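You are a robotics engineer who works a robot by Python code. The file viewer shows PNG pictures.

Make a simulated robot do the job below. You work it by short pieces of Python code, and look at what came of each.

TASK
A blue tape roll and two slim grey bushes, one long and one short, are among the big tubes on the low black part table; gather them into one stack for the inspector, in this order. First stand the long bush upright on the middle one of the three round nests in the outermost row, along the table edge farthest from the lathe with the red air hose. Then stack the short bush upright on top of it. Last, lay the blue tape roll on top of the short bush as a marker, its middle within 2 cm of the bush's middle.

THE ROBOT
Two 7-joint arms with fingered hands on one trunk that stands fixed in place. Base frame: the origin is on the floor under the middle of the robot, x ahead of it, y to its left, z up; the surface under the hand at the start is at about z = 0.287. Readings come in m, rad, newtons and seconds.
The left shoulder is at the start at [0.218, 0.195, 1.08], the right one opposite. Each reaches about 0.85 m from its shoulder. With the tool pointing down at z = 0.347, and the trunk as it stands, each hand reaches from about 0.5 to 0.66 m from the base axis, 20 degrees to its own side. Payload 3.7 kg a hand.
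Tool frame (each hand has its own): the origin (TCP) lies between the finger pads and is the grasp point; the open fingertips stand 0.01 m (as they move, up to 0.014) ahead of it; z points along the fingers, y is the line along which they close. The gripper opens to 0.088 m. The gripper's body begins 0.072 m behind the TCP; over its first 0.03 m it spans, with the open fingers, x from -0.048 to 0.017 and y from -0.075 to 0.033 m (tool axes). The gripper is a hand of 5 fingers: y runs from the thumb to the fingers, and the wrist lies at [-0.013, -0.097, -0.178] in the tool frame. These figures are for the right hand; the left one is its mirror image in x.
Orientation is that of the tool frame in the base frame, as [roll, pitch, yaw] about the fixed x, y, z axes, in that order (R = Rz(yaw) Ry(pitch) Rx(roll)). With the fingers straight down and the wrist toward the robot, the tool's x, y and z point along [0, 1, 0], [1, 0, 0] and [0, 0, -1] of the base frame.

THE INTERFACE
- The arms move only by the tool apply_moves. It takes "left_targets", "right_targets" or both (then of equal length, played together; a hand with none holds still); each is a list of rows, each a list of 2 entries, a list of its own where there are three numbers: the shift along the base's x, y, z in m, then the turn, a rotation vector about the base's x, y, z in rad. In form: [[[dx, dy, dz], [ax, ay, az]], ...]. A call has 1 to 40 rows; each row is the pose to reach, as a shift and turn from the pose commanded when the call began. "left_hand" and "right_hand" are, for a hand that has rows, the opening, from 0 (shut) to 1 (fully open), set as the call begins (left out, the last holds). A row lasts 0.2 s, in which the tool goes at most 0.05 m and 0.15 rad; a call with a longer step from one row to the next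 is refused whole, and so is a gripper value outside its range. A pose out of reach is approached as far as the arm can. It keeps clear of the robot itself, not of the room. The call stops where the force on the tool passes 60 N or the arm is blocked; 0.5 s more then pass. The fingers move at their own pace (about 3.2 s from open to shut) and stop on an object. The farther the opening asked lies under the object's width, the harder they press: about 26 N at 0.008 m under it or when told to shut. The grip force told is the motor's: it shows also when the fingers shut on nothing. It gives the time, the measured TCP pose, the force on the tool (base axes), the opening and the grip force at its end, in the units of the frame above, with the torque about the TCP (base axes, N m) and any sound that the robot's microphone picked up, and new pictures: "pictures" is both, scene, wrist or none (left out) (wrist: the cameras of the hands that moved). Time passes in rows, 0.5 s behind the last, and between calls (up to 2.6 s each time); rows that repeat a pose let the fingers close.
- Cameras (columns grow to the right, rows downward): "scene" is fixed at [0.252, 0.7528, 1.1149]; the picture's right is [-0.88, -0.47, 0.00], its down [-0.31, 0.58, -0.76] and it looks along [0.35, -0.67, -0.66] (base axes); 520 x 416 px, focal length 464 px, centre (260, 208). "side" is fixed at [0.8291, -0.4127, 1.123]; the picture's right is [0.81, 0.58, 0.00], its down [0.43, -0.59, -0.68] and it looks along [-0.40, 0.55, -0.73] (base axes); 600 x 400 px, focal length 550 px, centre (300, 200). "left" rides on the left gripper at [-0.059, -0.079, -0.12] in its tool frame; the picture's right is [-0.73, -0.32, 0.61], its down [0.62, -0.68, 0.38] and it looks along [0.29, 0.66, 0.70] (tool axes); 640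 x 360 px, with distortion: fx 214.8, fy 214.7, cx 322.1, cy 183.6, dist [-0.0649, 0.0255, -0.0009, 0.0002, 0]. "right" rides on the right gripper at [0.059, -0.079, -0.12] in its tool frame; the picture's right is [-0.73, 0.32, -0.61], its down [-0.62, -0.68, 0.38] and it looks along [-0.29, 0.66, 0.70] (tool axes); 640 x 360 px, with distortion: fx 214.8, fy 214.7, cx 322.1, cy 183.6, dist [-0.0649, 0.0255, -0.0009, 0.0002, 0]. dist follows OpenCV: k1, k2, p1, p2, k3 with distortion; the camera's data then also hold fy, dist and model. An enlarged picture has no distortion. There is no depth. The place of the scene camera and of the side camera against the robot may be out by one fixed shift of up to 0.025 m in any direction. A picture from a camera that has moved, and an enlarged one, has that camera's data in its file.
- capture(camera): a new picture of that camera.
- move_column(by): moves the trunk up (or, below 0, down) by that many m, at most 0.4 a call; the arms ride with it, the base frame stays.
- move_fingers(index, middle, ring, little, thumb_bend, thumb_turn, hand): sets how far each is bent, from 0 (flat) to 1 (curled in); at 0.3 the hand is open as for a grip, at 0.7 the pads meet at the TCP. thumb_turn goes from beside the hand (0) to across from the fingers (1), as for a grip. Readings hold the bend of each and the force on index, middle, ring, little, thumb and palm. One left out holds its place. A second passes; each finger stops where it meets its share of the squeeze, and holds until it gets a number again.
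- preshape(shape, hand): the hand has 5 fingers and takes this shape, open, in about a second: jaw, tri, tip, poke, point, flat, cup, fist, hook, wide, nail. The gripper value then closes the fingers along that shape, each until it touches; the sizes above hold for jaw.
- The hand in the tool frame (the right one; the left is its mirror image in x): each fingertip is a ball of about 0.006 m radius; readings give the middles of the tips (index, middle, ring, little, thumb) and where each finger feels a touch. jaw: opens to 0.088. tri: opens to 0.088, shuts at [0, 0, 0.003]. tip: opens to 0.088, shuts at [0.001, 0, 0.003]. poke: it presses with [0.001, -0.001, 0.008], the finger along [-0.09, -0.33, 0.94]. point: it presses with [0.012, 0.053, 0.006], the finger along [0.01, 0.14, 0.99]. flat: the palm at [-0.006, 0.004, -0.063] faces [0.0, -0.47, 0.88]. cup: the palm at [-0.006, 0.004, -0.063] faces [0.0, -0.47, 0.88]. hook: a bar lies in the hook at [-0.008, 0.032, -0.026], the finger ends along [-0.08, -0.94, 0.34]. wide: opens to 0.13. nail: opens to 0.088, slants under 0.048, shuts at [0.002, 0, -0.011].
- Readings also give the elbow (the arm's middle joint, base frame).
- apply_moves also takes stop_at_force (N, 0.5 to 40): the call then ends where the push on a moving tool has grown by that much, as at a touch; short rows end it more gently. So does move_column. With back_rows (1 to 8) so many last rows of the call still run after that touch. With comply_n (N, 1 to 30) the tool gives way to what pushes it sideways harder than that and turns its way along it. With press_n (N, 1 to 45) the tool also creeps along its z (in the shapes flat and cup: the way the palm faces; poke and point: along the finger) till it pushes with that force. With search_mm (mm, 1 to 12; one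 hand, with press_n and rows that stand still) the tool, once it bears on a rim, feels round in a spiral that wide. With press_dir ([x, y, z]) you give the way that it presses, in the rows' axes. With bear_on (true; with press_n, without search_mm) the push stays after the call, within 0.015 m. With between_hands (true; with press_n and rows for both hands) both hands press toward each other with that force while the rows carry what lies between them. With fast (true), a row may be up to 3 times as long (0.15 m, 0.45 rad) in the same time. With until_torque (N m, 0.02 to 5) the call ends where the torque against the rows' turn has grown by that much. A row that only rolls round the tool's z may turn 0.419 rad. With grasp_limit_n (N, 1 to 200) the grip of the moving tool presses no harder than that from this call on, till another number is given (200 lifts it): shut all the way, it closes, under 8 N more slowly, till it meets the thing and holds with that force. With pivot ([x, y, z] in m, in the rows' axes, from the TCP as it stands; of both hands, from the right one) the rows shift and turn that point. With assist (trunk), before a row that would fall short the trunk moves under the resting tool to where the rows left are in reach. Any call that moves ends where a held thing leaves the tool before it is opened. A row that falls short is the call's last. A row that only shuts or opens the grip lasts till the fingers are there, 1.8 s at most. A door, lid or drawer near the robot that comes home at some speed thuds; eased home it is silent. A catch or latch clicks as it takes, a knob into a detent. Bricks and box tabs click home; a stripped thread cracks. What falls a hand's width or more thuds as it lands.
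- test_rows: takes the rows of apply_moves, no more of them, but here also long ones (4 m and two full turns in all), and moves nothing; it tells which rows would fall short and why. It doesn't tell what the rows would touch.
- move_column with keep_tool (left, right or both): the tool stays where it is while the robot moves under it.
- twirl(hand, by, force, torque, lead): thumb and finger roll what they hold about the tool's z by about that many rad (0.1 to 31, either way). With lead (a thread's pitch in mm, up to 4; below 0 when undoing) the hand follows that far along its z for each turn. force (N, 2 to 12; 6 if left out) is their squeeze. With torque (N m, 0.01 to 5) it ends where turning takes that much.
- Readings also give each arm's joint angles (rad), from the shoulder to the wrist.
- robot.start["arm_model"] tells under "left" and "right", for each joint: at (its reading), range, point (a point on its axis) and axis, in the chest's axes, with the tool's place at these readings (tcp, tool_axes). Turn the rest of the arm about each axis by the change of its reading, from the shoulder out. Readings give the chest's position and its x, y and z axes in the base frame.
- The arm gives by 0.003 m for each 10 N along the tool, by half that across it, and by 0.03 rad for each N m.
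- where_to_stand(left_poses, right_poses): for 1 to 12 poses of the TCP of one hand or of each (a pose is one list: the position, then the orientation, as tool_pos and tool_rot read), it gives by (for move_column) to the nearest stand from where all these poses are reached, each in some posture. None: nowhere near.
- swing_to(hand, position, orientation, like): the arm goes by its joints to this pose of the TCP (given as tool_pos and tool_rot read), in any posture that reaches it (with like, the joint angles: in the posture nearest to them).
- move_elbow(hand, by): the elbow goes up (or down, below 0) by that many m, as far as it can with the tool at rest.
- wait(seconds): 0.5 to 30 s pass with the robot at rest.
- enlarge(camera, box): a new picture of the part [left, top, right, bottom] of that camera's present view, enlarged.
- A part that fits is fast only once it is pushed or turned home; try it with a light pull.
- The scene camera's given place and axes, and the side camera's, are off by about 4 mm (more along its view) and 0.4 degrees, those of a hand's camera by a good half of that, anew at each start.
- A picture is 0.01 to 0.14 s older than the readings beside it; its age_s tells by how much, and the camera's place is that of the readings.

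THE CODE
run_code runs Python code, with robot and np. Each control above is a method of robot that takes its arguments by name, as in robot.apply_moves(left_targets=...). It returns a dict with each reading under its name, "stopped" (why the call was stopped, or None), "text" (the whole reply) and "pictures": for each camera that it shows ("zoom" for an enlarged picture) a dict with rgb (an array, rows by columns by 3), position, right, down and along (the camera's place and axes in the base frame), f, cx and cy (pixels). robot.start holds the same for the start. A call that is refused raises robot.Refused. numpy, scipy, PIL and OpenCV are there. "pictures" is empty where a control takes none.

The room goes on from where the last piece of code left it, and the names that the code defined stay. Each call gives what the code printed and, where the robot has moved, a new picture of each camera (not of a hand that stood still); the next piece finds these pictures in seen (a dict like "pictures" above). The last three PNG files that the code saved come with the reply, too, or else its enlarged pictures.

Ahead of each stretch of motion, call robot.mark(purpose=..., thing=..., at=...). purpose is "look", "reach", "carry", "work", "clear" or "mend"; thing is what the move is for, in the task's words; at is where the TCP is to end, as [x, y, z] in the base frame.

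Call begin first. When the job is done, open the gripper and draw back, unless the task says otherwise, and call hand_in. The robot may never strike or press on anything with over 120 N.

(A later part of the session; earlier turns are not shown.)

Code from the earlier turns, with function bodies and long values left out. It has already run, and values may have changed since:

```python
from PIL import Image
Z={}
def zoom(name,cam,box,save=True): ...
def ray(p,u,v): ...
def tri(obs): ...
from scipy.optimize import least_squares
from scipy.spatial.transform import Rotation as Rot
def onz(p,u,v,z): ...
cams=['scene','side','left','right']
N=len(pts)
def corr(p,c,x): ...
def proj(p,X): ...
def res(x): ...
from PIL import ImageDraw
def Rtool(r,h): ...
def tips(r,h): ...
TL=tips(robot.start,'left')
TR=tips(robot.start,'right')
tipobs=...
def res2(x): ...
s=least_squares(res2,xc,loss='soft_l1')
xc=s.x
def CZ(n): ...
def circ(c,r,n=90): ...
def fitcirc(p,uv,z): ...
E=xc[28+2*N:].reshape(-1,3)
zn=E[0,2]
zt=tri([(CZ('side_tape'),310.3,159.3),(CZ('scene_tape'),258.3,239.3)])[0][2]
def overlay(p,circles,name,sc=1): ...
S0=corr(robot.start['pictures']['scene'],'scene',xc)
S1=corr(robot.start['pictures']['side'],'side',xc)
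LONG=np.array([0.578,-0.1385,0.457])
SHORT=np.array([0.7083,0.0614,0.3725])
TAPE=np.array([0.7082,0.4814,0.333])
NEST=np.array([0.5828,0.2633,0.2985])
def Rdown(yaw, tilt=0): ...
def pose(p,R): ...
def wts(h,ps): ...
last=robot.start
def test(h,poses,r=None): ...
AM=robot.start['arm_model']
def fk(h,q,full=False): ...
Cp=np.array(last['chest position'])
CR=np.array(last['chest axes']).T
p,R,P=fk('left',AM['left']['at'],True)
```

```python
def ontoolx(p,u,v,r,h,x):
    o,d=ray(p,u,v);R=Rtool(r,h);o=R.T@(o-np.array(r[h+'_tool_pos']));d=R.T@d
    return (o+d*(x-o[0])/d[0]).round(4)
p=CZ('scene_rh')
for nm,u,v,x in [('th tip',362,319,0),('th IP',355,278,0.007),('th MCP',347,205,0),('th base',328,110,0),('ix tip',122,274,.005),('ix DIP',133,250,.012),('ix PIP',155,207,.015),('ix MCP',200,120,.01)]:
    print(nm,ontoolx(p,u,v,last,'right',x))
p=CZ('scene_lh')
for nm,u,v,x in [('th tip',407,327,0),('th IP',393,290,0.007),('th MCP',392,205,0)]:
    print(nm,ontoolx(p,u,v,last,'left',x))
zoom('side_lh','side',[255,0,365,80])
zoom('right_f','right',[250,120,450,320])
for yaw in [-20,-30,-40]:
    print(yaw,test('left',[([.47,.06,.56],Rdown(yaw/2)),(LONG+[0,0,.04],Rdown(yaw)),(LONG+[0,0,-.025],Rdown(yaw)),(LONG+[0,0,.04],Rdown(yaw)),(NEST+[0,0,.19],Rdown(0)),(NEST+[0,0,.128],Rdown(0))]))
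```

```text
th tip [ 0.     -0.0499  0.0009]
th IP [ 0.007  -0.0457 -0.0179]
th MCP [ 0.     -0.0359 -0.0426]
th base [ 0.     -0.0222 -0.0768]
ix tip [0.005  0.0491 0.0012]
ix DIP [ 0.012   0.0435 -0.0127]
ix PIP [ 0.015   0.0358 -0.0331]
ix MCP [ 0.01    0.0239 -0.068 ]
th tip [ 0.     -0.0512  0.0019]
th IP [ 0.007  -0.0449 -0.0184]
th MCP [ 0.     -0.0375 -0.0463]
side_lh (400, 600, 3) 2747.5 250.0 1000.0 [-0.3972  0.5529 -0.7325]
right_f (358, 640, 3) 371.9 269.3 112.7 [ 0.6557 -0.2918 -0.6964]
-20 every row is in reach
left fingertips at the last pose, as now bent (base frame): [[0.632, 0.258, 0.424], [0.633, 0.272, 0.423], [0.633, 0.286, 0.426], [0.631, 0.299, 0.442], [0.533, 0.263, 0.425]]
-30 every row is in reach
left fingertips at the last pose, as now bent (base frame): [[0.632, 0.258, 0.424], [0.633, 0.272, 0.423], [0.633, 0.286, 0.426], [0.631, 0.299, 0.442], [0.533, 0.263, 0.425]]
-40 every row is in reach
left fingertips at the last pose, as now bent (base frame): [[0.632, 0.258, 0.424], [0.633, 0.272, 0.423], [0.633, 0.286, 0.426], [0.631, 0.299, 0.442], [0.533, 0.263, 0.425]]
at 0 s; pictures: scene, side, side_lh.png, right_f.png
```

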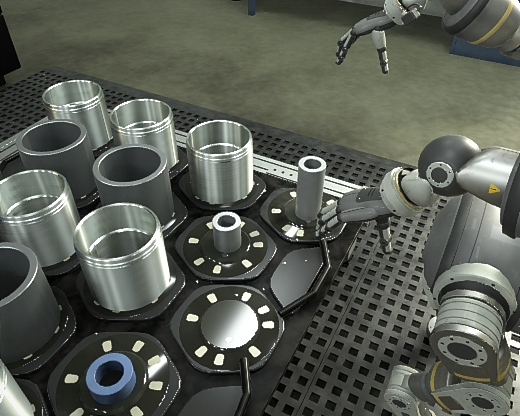

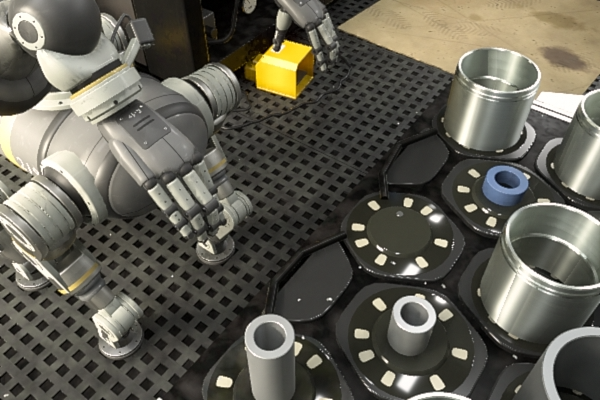

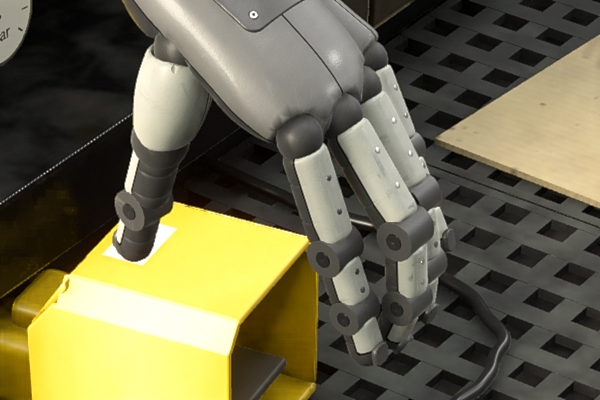

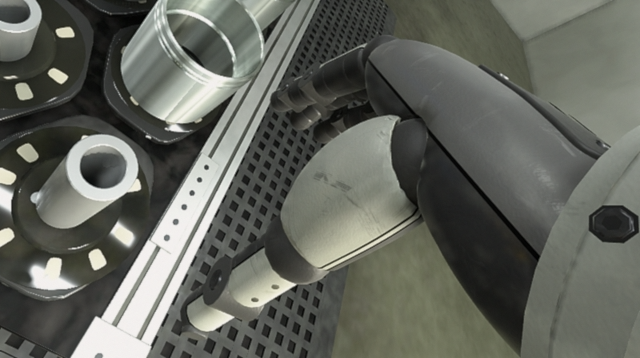

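```python
from scipy.spatial.transform import Slerp
from scipy.special import comb
cmd={h:(np.array(last[h+'_tool_pos']),Rdown(0)) for h in ['left','right']}
def bez(P,t):
    n=len(P)-1;return sum(comb(n,i)*((1-t)**(n-i)*t**i)[:,None]*np.array(P[i]) for i in range(n+1))
def mkrows(h,goal,R=None,ctrl=(),vmax=0.04,wmax=0.12,nmin=2,rspan=(0,1)):
    p0,R0=cmd[h];R=R0 if R is None else R
    C=bez([p0,*ctrl,np.array(goal)],np.linspace(0,1,400));L=np.r_[0,np.cumsum(np.linalg.norm(np.diff(C,axis=0),axis=1))]
    w=Rot.from_matrix(R@R0.T).as_rotvec()
    n=int(max(nmin,np.ceil(1.5*L[-1]/vmax),np.ceil(1.5*np.linalg.norm(w)/wmax/(rspan[1]-rspan[0]))))
    t=np.arange(1,n+1)/n;s=3*t**2-2*t**3
    P=np.stack([np.interp(s*L[-1],L,C[:,k]) for k in range(3)],1)
    sr=np.clip((s-rspan[0])/(rspan[1]-rspan[0]),0,1)
    return [[list(map(float,p-p0)),list(map(float,w*a))] for p,a in zip(P,sr)],(np.array(goal,float),R)
def show(r,h='left'):
    print('stopped:',r['stopped'],'t',r['t'])
    for k in ['tool_pos','tool_rot','contact_force','wrist_torque','width','gripper_force','finger forces','fingertips','joint angles','elbow']: print(' ',k,np.array(r[h+'_'+k]).tolist())
    print('  chest',r['chest position'],r['trunk travel left (down, up)'])
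    for k in r:
        if k not in robot.start: print(' ',k,r[k])
def go(h,goal,R=None,ctrl=(),vmax=0.04,wmax=0.12,nmin=2,rspan=(0,1),hand=None,**kw):
    global last
    rows,end=mkrows(h,goal,R,ctrl,vmax,wmax,nmin,rspan)
    if hand is not None: kw[h+'_hand']=hand
    r=robot.apply_moves(**{h+'_targets':rows},**kw);last=r
    cmd[h]=end if r['stopped'] is None else (np.array(r[h+'_tool_pos']),Rtool(r,h))
    print(len(rows),'rows');show(r,h);return r
R1=Rdown(-30)
G1=LONG-0.003*R1[:,0]+[0,0,-0.010]
robot.mark(purpose='reach',thing='long bush',at=G1.tolist())
r=go('left',G1+[0,0,0.045],R1,ctrl=[G1+[-0.01,0.02,0.12]])
print(r['text'])
```

```text
18 rows
stopped: None t 4.1
  tool_pos [0.5744, -0.1408, 0.4916]
  tool_rot [-3.14, 0.001, 1.049]
  contact_force [0.5, -0.6, -0.6]
  wrist_torque [0.01, 0.0, 0.04]
  width 0.0878
  gripper_force 0.1
  finger forces [0.0, 0.1, 0.0, 0.0, 0.1, 0.0]
  fingertips [[-0.0047, 0.0485, 0.002], [0.0085, 0.0501, 0.0028], [0.0237, 0.0501, 0.0004], [0.0368, 0.0479, -0.0165], [-0.0002, -0.049, 0.0009]]
  joint angles [0.902, -0.037, -1.049, 1.155, -0.141, -0.787, 0.649]
  elbow [0.3266, 0.1562, 0.7663]
  chest [0.2015, -0.0008, 1.0921] [-0.107, 0.308]
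  left joints allow a turn about the tool's z of [1.571, -0.873]
t: 4.1
left_tool_pos: [0.5744, -0.1408, 0.4916]
left_tool_rot: [-3.14, 0.001, 1.049]
left_contact_force: [0.5, -0.6, -0.6]
left_wrist_torque: [0.01, 0.0, 0.04]
left_width: 0.0878
left_gripper_force: 0.1
left_shape: jaw
left_bend: [0.3, 0.3, 0.3, 0.3, 0.3, 0.97]
left_finger forces: [0.0, 0.1, 0.0, 0.0, 0.1, 0.0]
left_fingertips: [[-0.0047, 0.0485, 0.002], [0.0085, 0.0501, 0.0028], [0.0237, 0.0501, 0.0004], [0.0368, 0.0479, -0.0165], [-0.0002, -0.049, 0.0009]]
left_joint angles: [0.902, -0.037, -1.049, 1.155, -0.141, -0.787, 0.649]
left_elbow: [0.3266, 0.1562, 0.7663]
right_tool_pos: [0.5045, -0.1773, 0.7116]
right_tool_rot: [3.14, 0.0, 1.571]
right_contact_force: [0.2, 0.0, 0.4]
right_wrist_torque: [-0.02, 0.0, 0.03]
right_width: 0.0877
right_gripper_force: 0.0
right_shape: jaw
right_bend: [0.3, 0.3, 0.3, 0.3, 0.3, 0.97]
right_finger forces: [0.0, 0.0, 0.0, 0.1, 0.1, 0.0]
right_fingertips: [[0.0053, 0.0493, 0.0021], [-0.0095, 0.0503, 0.0036], [-0.0234, 0.0507, 0.0], [-0.0365, 0.048, -0.016], [0.0001, -0.05, 0.0007]]
right_joint angles: [0.284, 0.339, -0.183, 2.468, 0.035, -1.461, 0.377]
right_elbow: [0.1466, -0.2994, 0.773]
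left joints allow a turn about the tool's z of: [1.571, -0.873]
trunk travel left (down, up): [-0.107, 0.308]
chest position: [0.2015, -0.0008, 1.0921]
chest axes: [[0.8199, 0.0, -0.5726], [0.0, 1.0, 0.0], [0.5726, 0.0, 0.8199]]
at 4 s; pictures: scene, left, side
```

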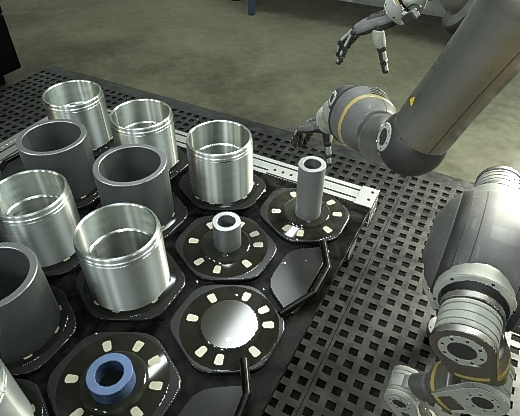

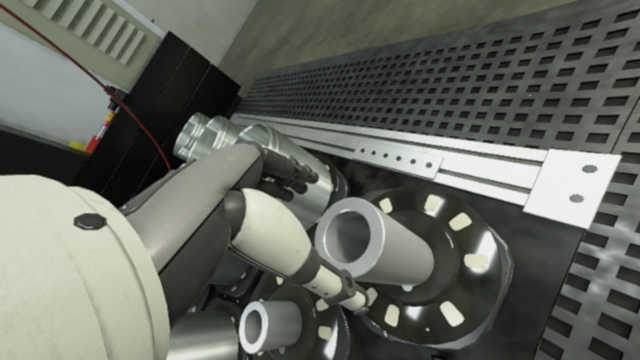

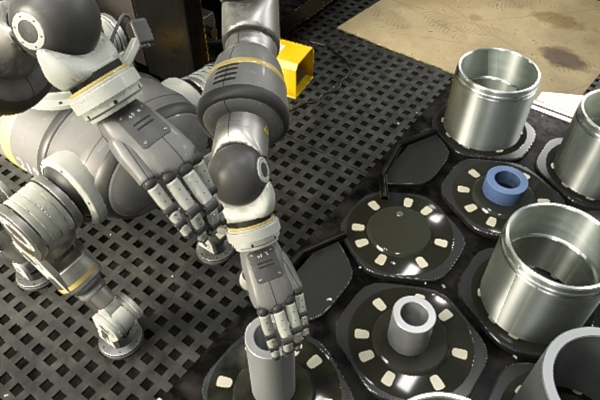

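```python
r1=last
zoom('left_g1','left',[300,170,470,310],False)
overlay(CZ('left_g1'),[(LONG,.034),(LONG,.0218),([*LONG[:2],NEST[2]],.034)],'a',2)
for name,cam,box in [('scene_g1','scene',[270,110,360,190]),('side_g1','side',[220,280,330,390])]:
    p=corr(zoom(name,cam,box,False),cam,xc)
    im=Image.fromarray(p['rgb']);d=ImageDraw.Draw(im)
    for T in tips(last,'left'):
        u,v=proj(p,T);rr=0.006*p['f']/((T-p['position'])@p['along']);d.ellipse([u-rr,v-rr,u+rr,v+rr],outline='red')
    im.save(name+'.png')
```

```text
left_g1 (358, 640, 3) 529.0 158.4 34.0 [ 0.7127 -0.0767 -0.6973]
scene_g1 (416, 520, 3) 2414.2 -26.0 509.6 [ 0.3523 -0.6679 -0.6555]
side_g1 (400, 600, 3) 1998.2 390.9 -290.9 [-0.3972  0.5529 -0.7325]
at 4 s; pictures: a.png, scene_g1.png, side_g1.png
```

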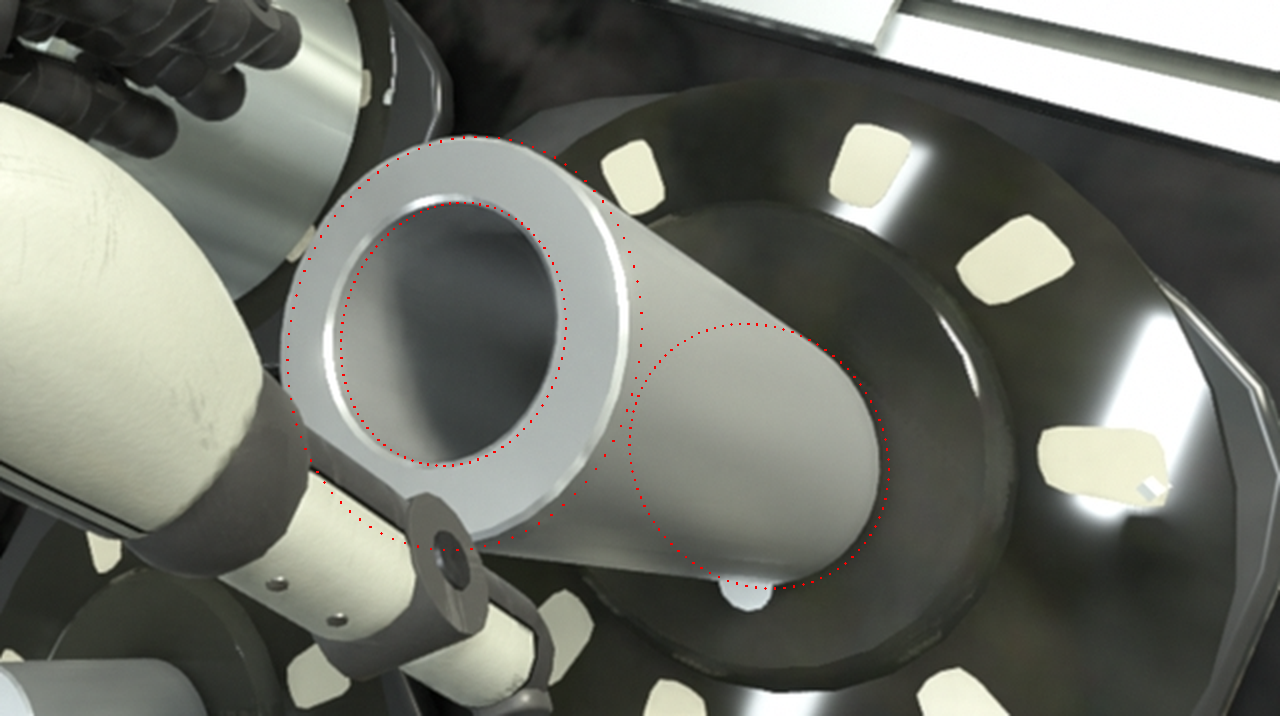

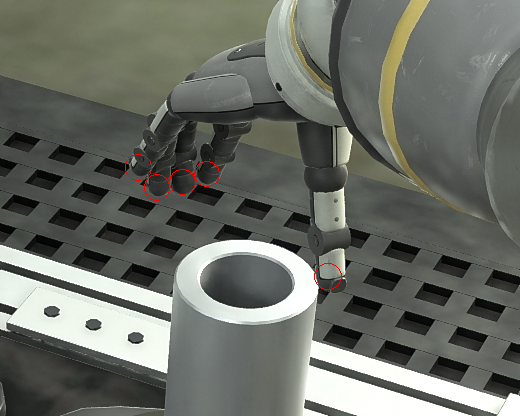

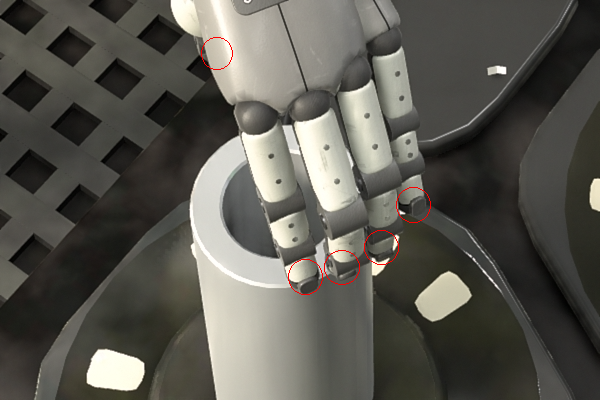

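```python
LONG=np.array([0.5786,-0.138,0.4578])
G1=LONG-0.003*R1[:,0]+[0,0,-0.013]
r=go('left',G1,R1,vmax=0.02)
def grip(h,v,n=1,**kw):
    global last
    r=robot.apply_moves(**{h+'_targets':[[[0,0,0],[0,0,0]]]*n,h+'_hand':v},**kw);last=r;show(r,h);return r
if r['stopped'] is None and max(r['left_finger forces'])<3:
    r=grip('left',0.0)
```

```text
4 rows
stopped: None t 5.3
  tool_pos [0.5786, -0.1423, 0.4445]
  tool_rot [3.141, 0.001, 1.049]
  contact_force [-0.3, 0.8, 0.5]
  wrist_torque [-0.01, 0.04, 0.01]
  width 0.0878
  gripper_force 0.1
  finger forces [0.0, 0.0, 0.1, 0.0, 0.1, 0.0]
  fingertips [[-0.0047, 0.0485, 0.002], [0.0085, 0.0501, 0.0028], [0.0237, 0.0501, 0.0004], [0.0368, 0.0479, -0.0165], [-0.0002, -0.049, 0.0009]]
  joint angles [1.016, -0.082, -1.246, 0.874, -0.148, -0.613, 0.892]
  elbow [0.3542, 0.1393, 0.7833]
  chest [0.2017, -0.0007, 1.0918] [-0.107, 0.308]
  left joints allow a turn about the tool's z of [0.524, -0.698]
stopped: None t 7.2
  tool_pos [0.5781, -0.1421, 0.4446]
  tool_rot [-3.139, 0.001, 1.049]
  contact_force [0.1, 1.9, 0.5]
  wrist_torque [0.02, 0.02, -0.01]
  width 0.0534
  gripper_force 26.4
  finger forces [14.4, 7.5, 2.6, 0.0, 25.2, 0.0]
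  fingertips [[-0.0048, 0.0373, 0.0027], [0.0092, 0.0361, 0.0033], [0.0245, 0.0322, -0.0002], [0.0357, 0.0323, -0.0096], [-0.0014, -0.0326, 0.0034]]
  joint angles [1.016, -0.08, -1.246, 0.878, -0.145, -0.616, 0.888]
  elbow [0.3542, 0.1393, 0.7833]
  chest [0.2018, -0.0007, 1.0917] [-0.107, 0.308]
  left_mean force [0.06, -0.07, -0.04]
  left_touch [[-0.005, 0.034, 0.0033], [0.0092, 0.0318, 0.0026], [0.0204, 0.0278, 0.0003], None, [-0.0003, -0.0296, 0.003]]
  right_mean force [0.21, 0.13, -0.15]
  left joints allow a turn about the tool's z of [0.524, -0.698]
at 7 s; pictures: scene, left, side
```

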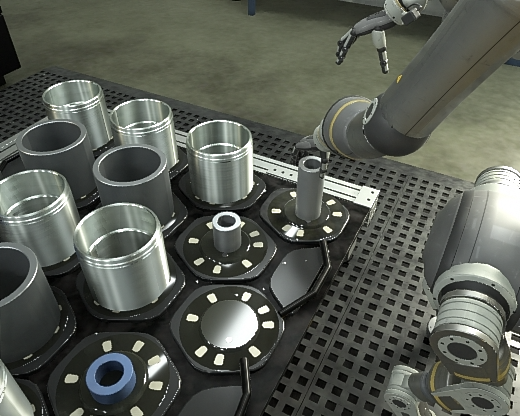

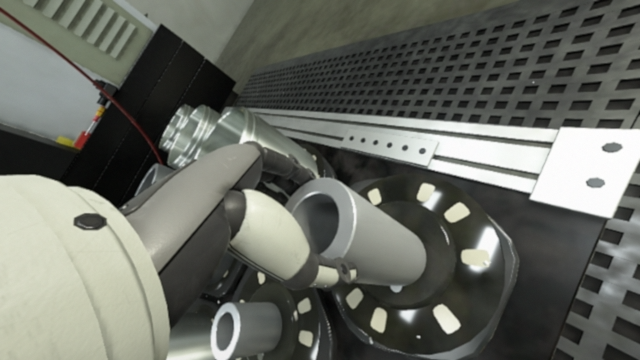

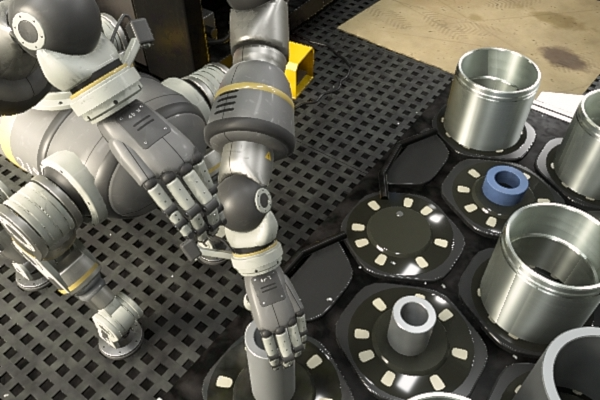

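```python
r2=last
zoom('left_g2','left',[260,150,460,310],False)
overlay(CZ('left_g2'),[(LONG,.034),(LONG,.0218),([*LONG[:2],NEST[2]],.034)],'a',2)
def tipzoom(name,cam,box,circles=(),h='left',sc=2):
    p=corr(zoom(name,cam,box,False),cam,xc)
    im=Image.fromarray(p['rgb']);im=im.resize((im.width*sc,im.height*sc),Image.LANCZOS);d=ImageDraw.Draw(im)
    for T in tips(last,h):
        u,v=proj(p,T)*sc;rr=sc*0.006*p['f']/abs((T-p['position'])@p['along']);d.ellipse([u-rr,v-rr,u+rr,v+rr],outline='lime')
    for c,r in circles:
        for u,v in proj(p,circ(c,r))*sc: d.ellipse([u-.7,v-.7,u+.7,v+.7],fill='red')
    im.save(name+'.png')
cc=[(LONG,.034),(LONG,.0218),([*LONG[:2],NEST[2]],.034)]
tipzoom('scene_g2','scene',[260,130,360,230],cc);tipzoom('side_g2','side',[220,290,330,400],cc)
```

```text
left_g2 (358, 640, 3) 464.2 234.1 74.1 [ 0.7128 -0.0724 -0.6976]
scene_g2 (416, 520, 3) 1931.4 52.0 324.5 [ 0.3523 -0.6679 -0.6555]
side_g2 (400, 600, 3) 1998.2 390.9 -327.3 [-0.3972  0.5529 -0.7325]
at 7 s; pictures: a.png, scene_g2.png, side_g2.png
```

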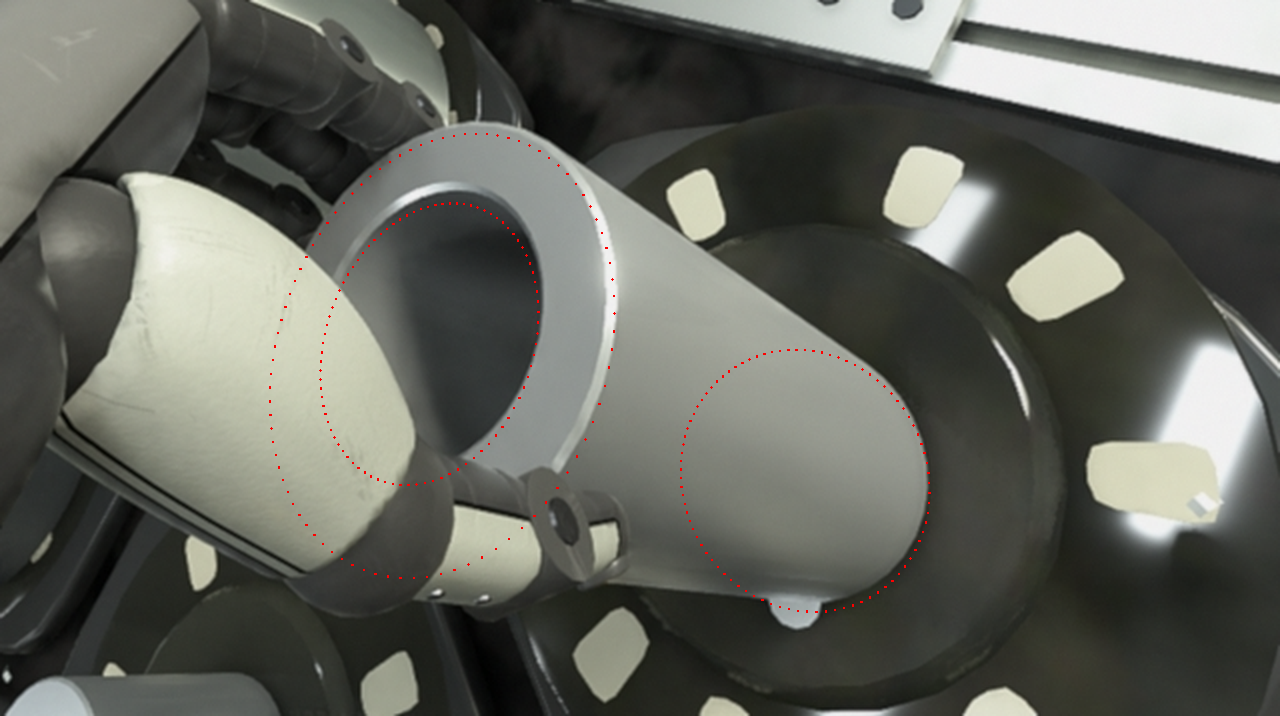

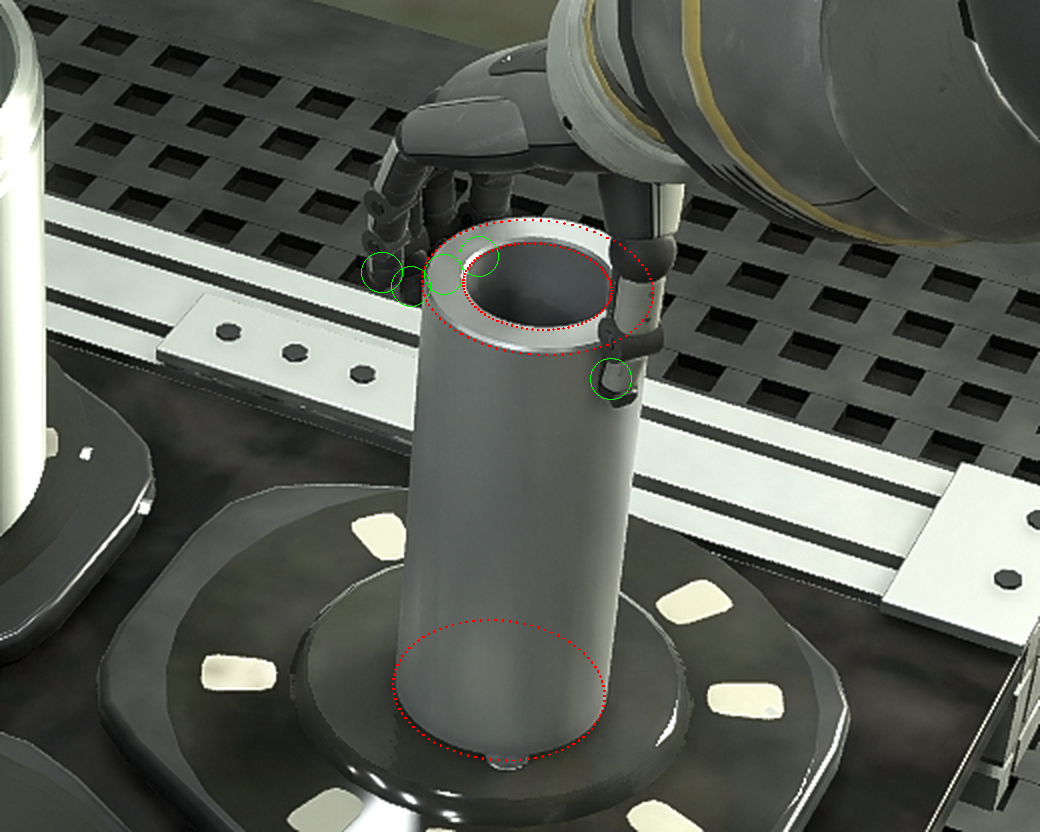

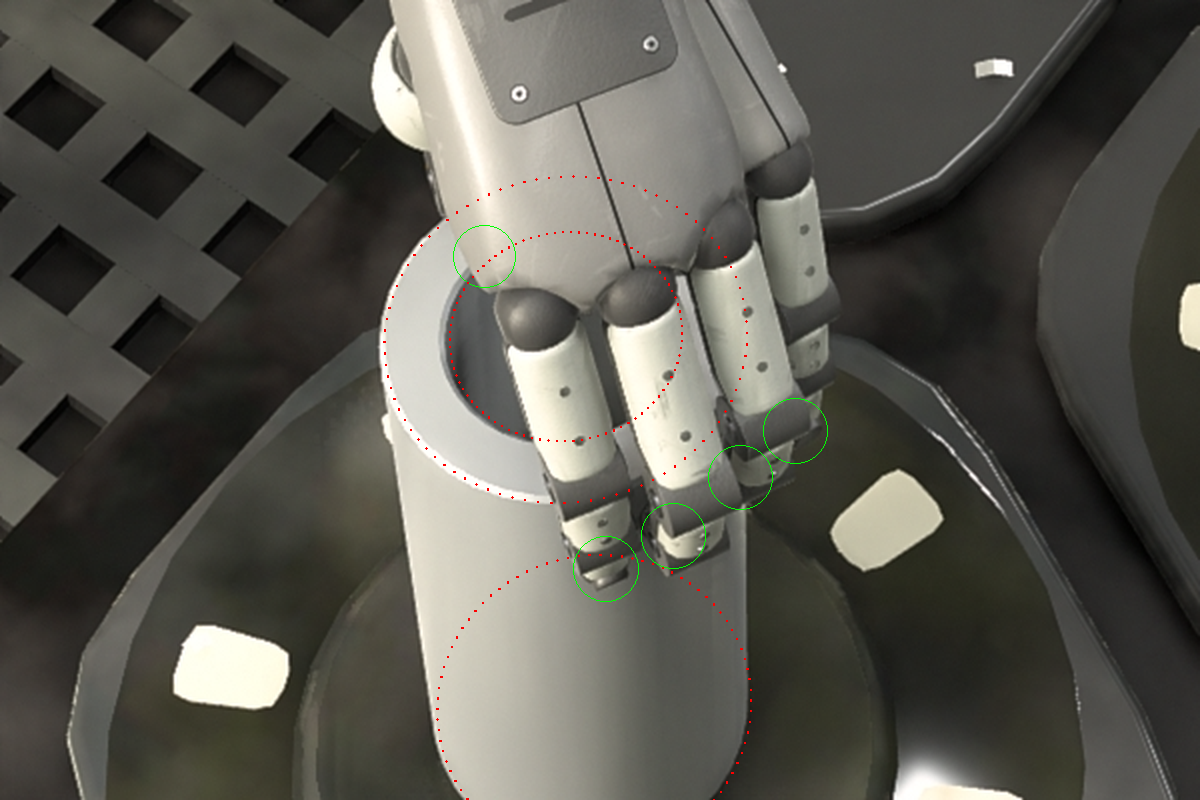

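```python
R2=Rdown(-10)
off1=np.array([0.0025,0.002])   # bush axis in tool x,y
P1=np.array([*NEST[:2],G1[2]])-R2[:,0]*off1[0]-R2[:,1]*off1[1]
robot.mark(purpose='carry',thing='long bush',at=P1.tolist())
r=go('left',G1+[0,0,0.03],R1,vmax=0.012)
if r['stopped'] is None and r['left_finger forces'][4]>15 and abs(r['left_contact_force'][2])<15 and abs(r['left_width']-r2['left_width'])<0.003:
    r=go('left',P1+[0,0,0.025],R2,ctrl=[G1+[-0.005,0.03,0.08],P1+[-0.005,-0.05,0.08]],vmax=0.035)
```

```text
4 rows
stopped: None t 8.5
  tool_pos [0.5781, -0.1396, 0.4741]
  tool_rot [-3.139, 0.001, 1.049]
  contact_force [0.1, 1.2, -8.6]
  wrist_torque [-0.04, 0.03, 0.0]
  width 0.0494
  gripper_force 25.8
  finger forces [14.0, 7.9, 4.3, 0.1, 25.2, 0.0]
  fingertips [[-0.0048, 0.0373, 0.0027], [0.0092, 0.0361, 0.0033], [0.023, 0.0312, -0.0001], [0.0357, 0.0323, -0.0096], [-0.0014, -0.0326, 0.0034]]
  joint angles [1.051, 0.0, -1.316, 1.068, -0.073, -0.742, 0.909]
  elbow [0.3652, 0.1677, 0.7825]
  chest [0.2033, 0.0006, 1.0921] [-0.107, 0.308]
  left_touch [[-0.0063, 0.034, 0.0032], [0.0089, 0.0318, 0.0031], [0.0207, 0.0291, -0.0008], None, [0.0003, -0.0303, 0.0027]]
  left joints allow a turn about the tool's z of [0.698, -1.047]
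at 9 s; pictures: scene, left, side
```

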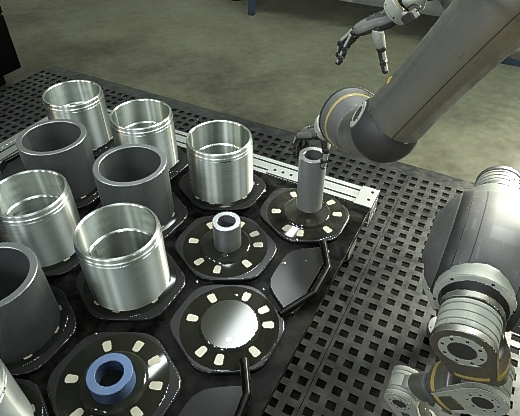

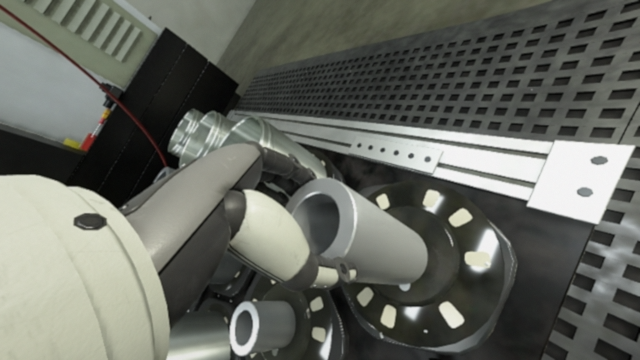

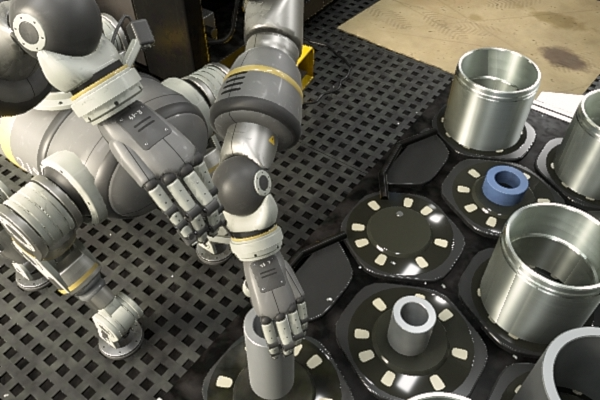

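```python
r=go('left',P1+[0,0,0.02],R2,ctrl=[G1+[-0.005,0.04,0.085],P1+[-0.005,-0.05,0.08]],vmax=0.035)
r3=last
Rt=Rtool(last,'left');pt=np.array(last['left_tool_pos'])
top=pt+Rt@[off1[0],off1[1],-0.0135];bot=top-[0,0,0.159]
cc=[(top,.034),(top,.0218),(bot,.034),(NEST,.0603)]
tipzoom('left_p1','left',[260,150,480,320],cc);tipzoom('scene_p1','scene',[160,210,300,360],cc);tipzoom('side_p1','side',[330,110,480,270],cc)
```

```text
18 rows
stopped: None t 12.6
  tool_pos [0.5799, 0.2616, 0.4641]
  tool_rot [3.141, 0.002, 1.399]
  contact_force [0.1, 0.3, -8.9]
  wrist_torque [-0.02, 0.01, -0.04]
  width 0.0492
  gripper_force 26.2
  finger forces [13.8, 7.3, 4.9, 0.0, 23.9, 0.0]
  fingertips [[-0.0039, 0.0376, 0.0028], [0.0099, 0.0345, 0.0031], [0.023, 0.0312, -0.0001], [0.0357, 0.0323, -0.0096], [-0.0014, -0.0326, 0.0034]]
  joint angles [0.848, 0.817, -1.073, 1.435, 0.026, -0.447, 1.077]
  elbow [0.2885, 0.4202, 0.8467]
  chest [0.203, 0.0011, 1.0922] [-0.107, 0.308]
  left_touch [[-0.0051, 0.0337, 0.0036], [0.0094, 0.0318, 0.0027], [0.0215, 0.0277, 0.0002], None, [-0.0008, -0.0295, 0.003]]
  left joints allow a turn about the tool's z of [5.411, -3.316]
left_p1 (358, 640, 3) 435.0 218.1 69.8 [ 0.6968  0.1706 -0.6967]
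scene_p1 (416, 520, 3) 1287.6 343.2 -5.5 [ 0.3523 -0.6679 -0.6555]
side_p1 (400, 600, 3) 1373.7 37.5 225.0 [-0.3972  0.5529 -0.7325]
at 13 s; pictures: scene, left, side, left_p1.png, scene_p1.png, side_p1.png
```

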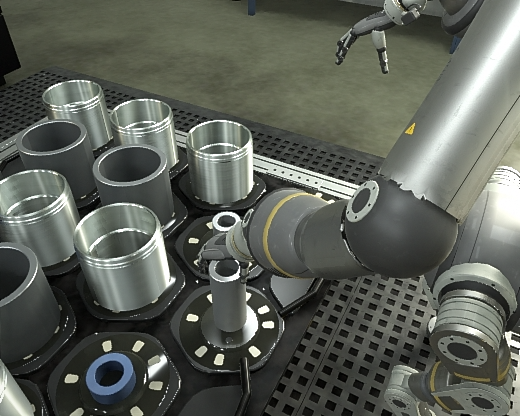

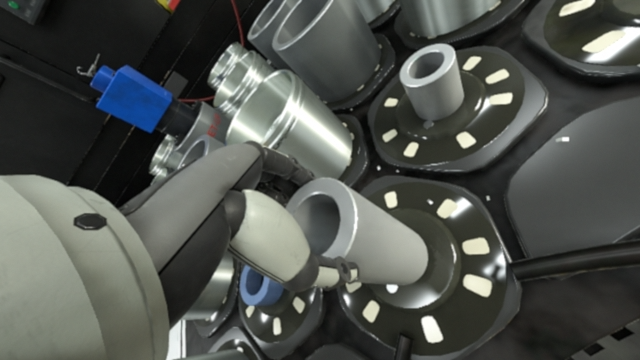

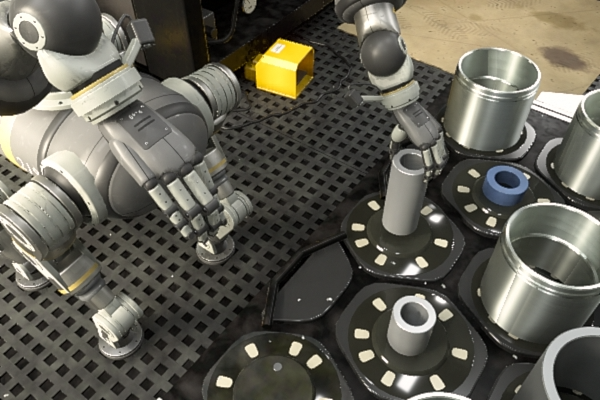

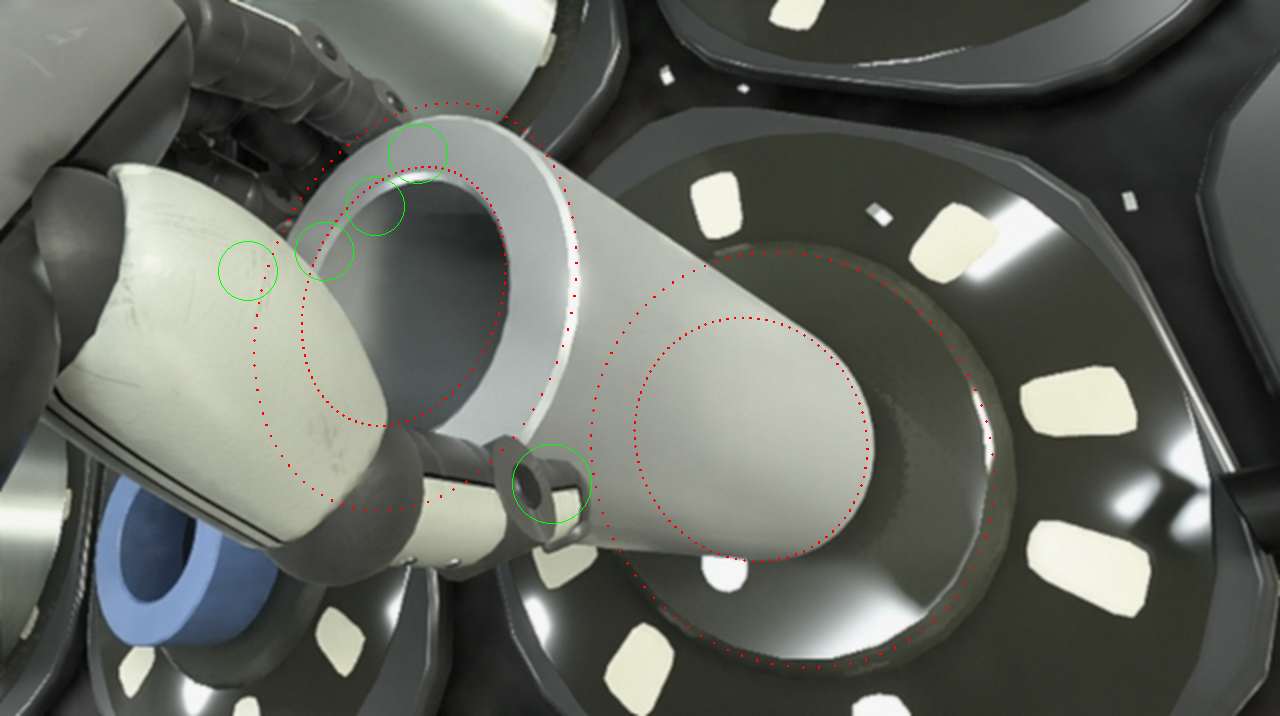

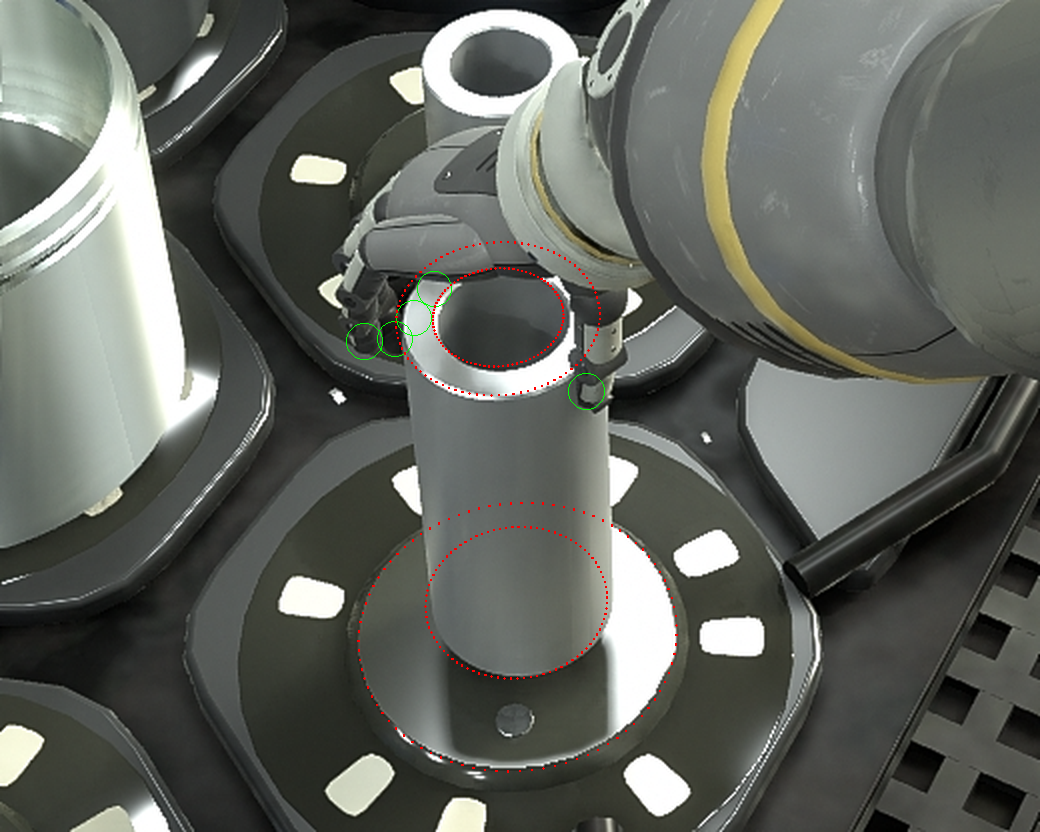

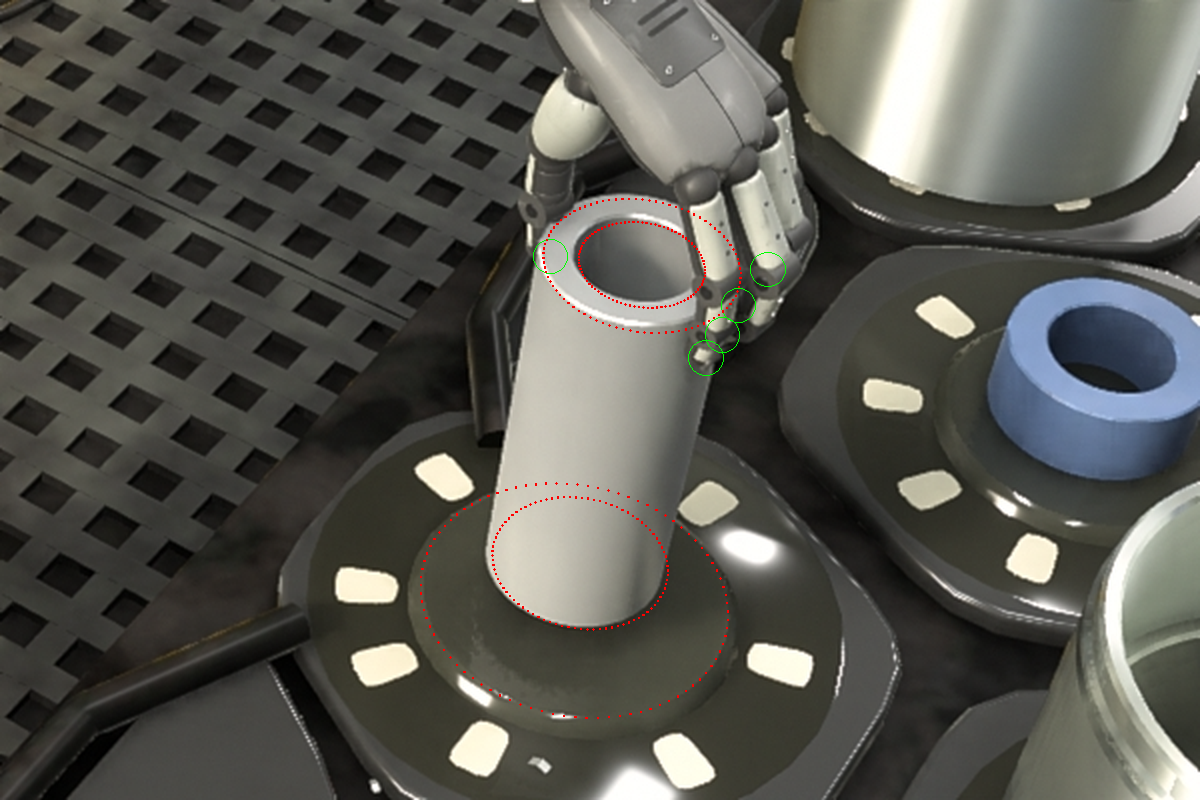

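```python
P1b=P1+[0.0028,-0.0022,0]
p0,_=cmd['left']
d=P1b-p0
rows=[[[d[0]*a,d[1]*a,z],[0,0,0]] for a,z in [(.4,-.005),(.8,-.010),(1,-.014),(1,-.017),(1,-.0185),(1,-.020),(1,-.0215),(1,-.023),(1,-.0245)]]
r=robot.apply_moves(left_targets=rows,stop_at_force=6);last=r;show(r)
cmd['left']=(np.array(r['left_tool_pos']),R2)
```

```text
stopped: stopped in row 9 (left hand): the force on the tool changed by as much as was asked; the commanded pose now lies on the row's line, as far along as the tool got t 15.1
  tool_pos [0.5817, 0.259, 0.4448]
  tool_rot [3.141, 0.002, 1.399]
  contact_force [-0.5, -0.6, -6.5]
  wrist_torque [0.0, 0.02, 0.01]
  width 0.0492
  gripper_force 25.6
  finger forces [13.5, 7.8, 5.0, 0.0, 25.3, 0.1]
  fingertips [[-0.0039, 0.0376, 0.0028], [0.0091, 0.036, 0.0027], [0.0245, 0.0317, 0.0001], [0.0357, 0.0323, -0.0096], [0.0004, -0.0319, 0.0025]]
  joint angles [0.846, 0.759, -1.065, 1.34, 0.003, -0.403, 1.068]
  elbow [0.2905, 0.4045, 0.8276]
  chest [0.2029, 0.001, 1.0922] [-0.108, 0.308]
  left_touch [[-0.0049, 0.034, 0.0033], [0.0083, 0.0316, 0.0029], [0.0205, 0.0287, 0.0], None, [-0.0004, -0.0302, 0.0021]]
  left joints allow a turn about the tool's z of [1.92, -2.967]
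  stopped in row 9 (left hand) the force on the tool changed by as much as was asked; the commanded pose now lies on the row's line, as far along as the tool got
at 15 s; pictures: scene, left, side
```

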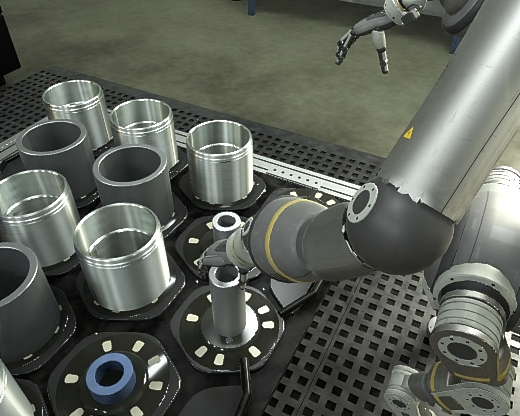

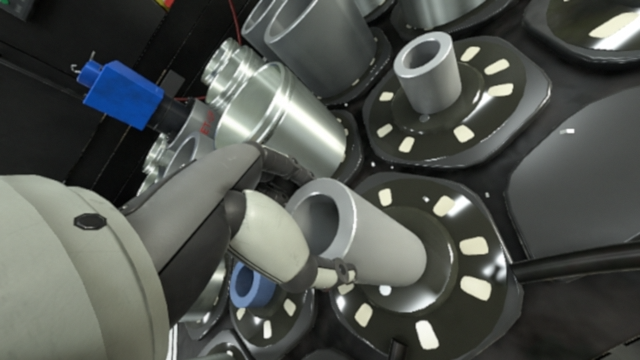

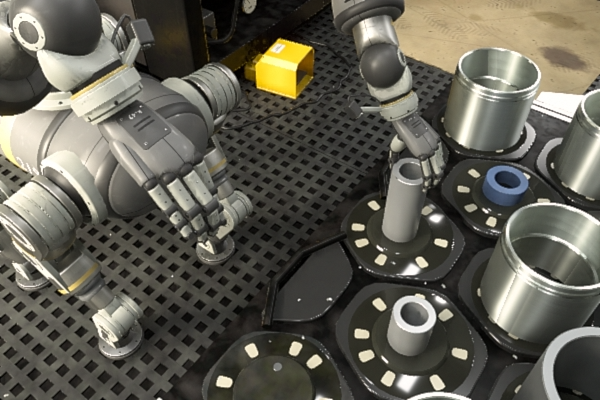

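```python
p0,_=cmd['left']
robot.mark(purpose='clear',thing='long bush',at=(p0+[0,0,.04]).tolist())
r=grip('left',1.0)
R3=Rdown(-20)
SHORT=np.array([0.7083,0.0614,0.3735])
G2=SHORT-0.003*R3[:,0]-0.001*R3[:,1]+[0,0,-0.013]
print(test('left',[(G2+[0,0,.155],R3)]))
if r['left_width']>0.08:
    r=go('left',p0+[0,0,0.04],R2,vmax=0.02)
    robot.mark(purpose='reach',thing='short bush',at=G2.tolist())
    r=go('left',G2+[0,0,0.155],R3,ctrl=[p0+[0.01,-0.02,0.08]])
```

```text
stopped: None t 16.6
  tool_pos [0.5815, 0.259, 0.4445]
  tool_rot [3.139, 0.002, 1.399]
  contact_force [0.2, 1.2, 0.4]
  wrist_torque [-0.01, 0.0, -0.03]
  width 0.0832
  gripper_force 0.0
  finger forces [0.1, 0.0, 0.0, 0.0, 0.0, 0.0]
  fingertips [[-0.0055, 0.0491, 0.0021], [0.009, 0.0505, 0.0037], [0.0228, 0.0513, 0.0005], [0.0346, 0.0465, -0.0148], [0.0001, -0.05, 0.0002]]
  joint angles [0.843, 0.756, -1.061, 1.337, 0.0, -0.4, 1.068]
  elbow [0.2937, 0.4049, 0.8354]
  chest [0.2006, -0.0001, 1.0916] [-0.108, 0.308]
  left_mean force [-0.03, 0.17, -1.09]
  right_mean force [-0.2, -0.03, -0.03]
  left joints allow a turn about the tool's z of [1.92, -2.967]
every row is in reach
left fingertips at the last pose, as now bent (base frame): [[0.752, 0.037, 0.513], [0.758, 0.05, 0.511], [0.764, 0.063, 0.515], [0.764, 0.075, 0.53], [0.661, 0.076, 0.514]]
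3 rows
stopped: None t 17.6
  tool_pos [0.5836, 0.2585, 0.4839]
  tool_rot [3.139, 0.0, 1.399]
  contact_force [-0.6, 0.6, -0.1]
  wrist_torque [-0.01, -0.01, -0.04]
  width 0.0831
  gripper_force 0.0
  finger forces [0.0, 0.1, 0.0, 0.0, 0.0, 0.0]
  fingertips [[-0.0055, 0.0491, 0.0021], [0.009, 0.0505, 0.0037], [0.0228, 0.0513, 0.0005], [0.0346, 0.0465, -0.0148], [-0.0009, -0.0508, 0.0006]]
  joint angles [0.852, 0.848, -1.063, 1.51, 0.065, -0.497, 1.051]
  elbow [0.2873, 0.4271, 0.852]
  chest [0.2006, -0.0001, 1.0916] [-0.108, 0.308]
  left joints allow a turn about the tool's z of [5.411, -3.316]
10 rows
stopped: None t 20.1
  tool_pos [0.7096, 0.06, 0.5131]
  tool_rot [-3.139, 0.003, 1.221]
  contact_force [0.1, 0.2, -1.2]
  wrist_torque [-0.01, 0.03, 0.0]
  width 0.0831
  gripper_force 0.0
  finger forces [0.1, 0.0, 0.1, 0.0, 0.0, 0.0]
  fingertips [[-0.0055, 0.0491, 0.0021], [0.009, 0.0505, 0.0037], [0.0228, 0.0513, 0.0005], [0.0346, 0.0465, -0.0148], [-0.0009, -0.0508, 0.0006]]
  joint angles [1.25, 0.375, -1.262, 1.164, 0.33, -0.637, 0.763]
  elbow [0.4182, 0.2892, 0.829]
  chest [0.2005, -0.0001, 1.0917] [-0.108, 0.308]
  left joints allow a turn about the tool's z of [0.349, -1.571]
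at 20 s; pictures: scene, left, side
```

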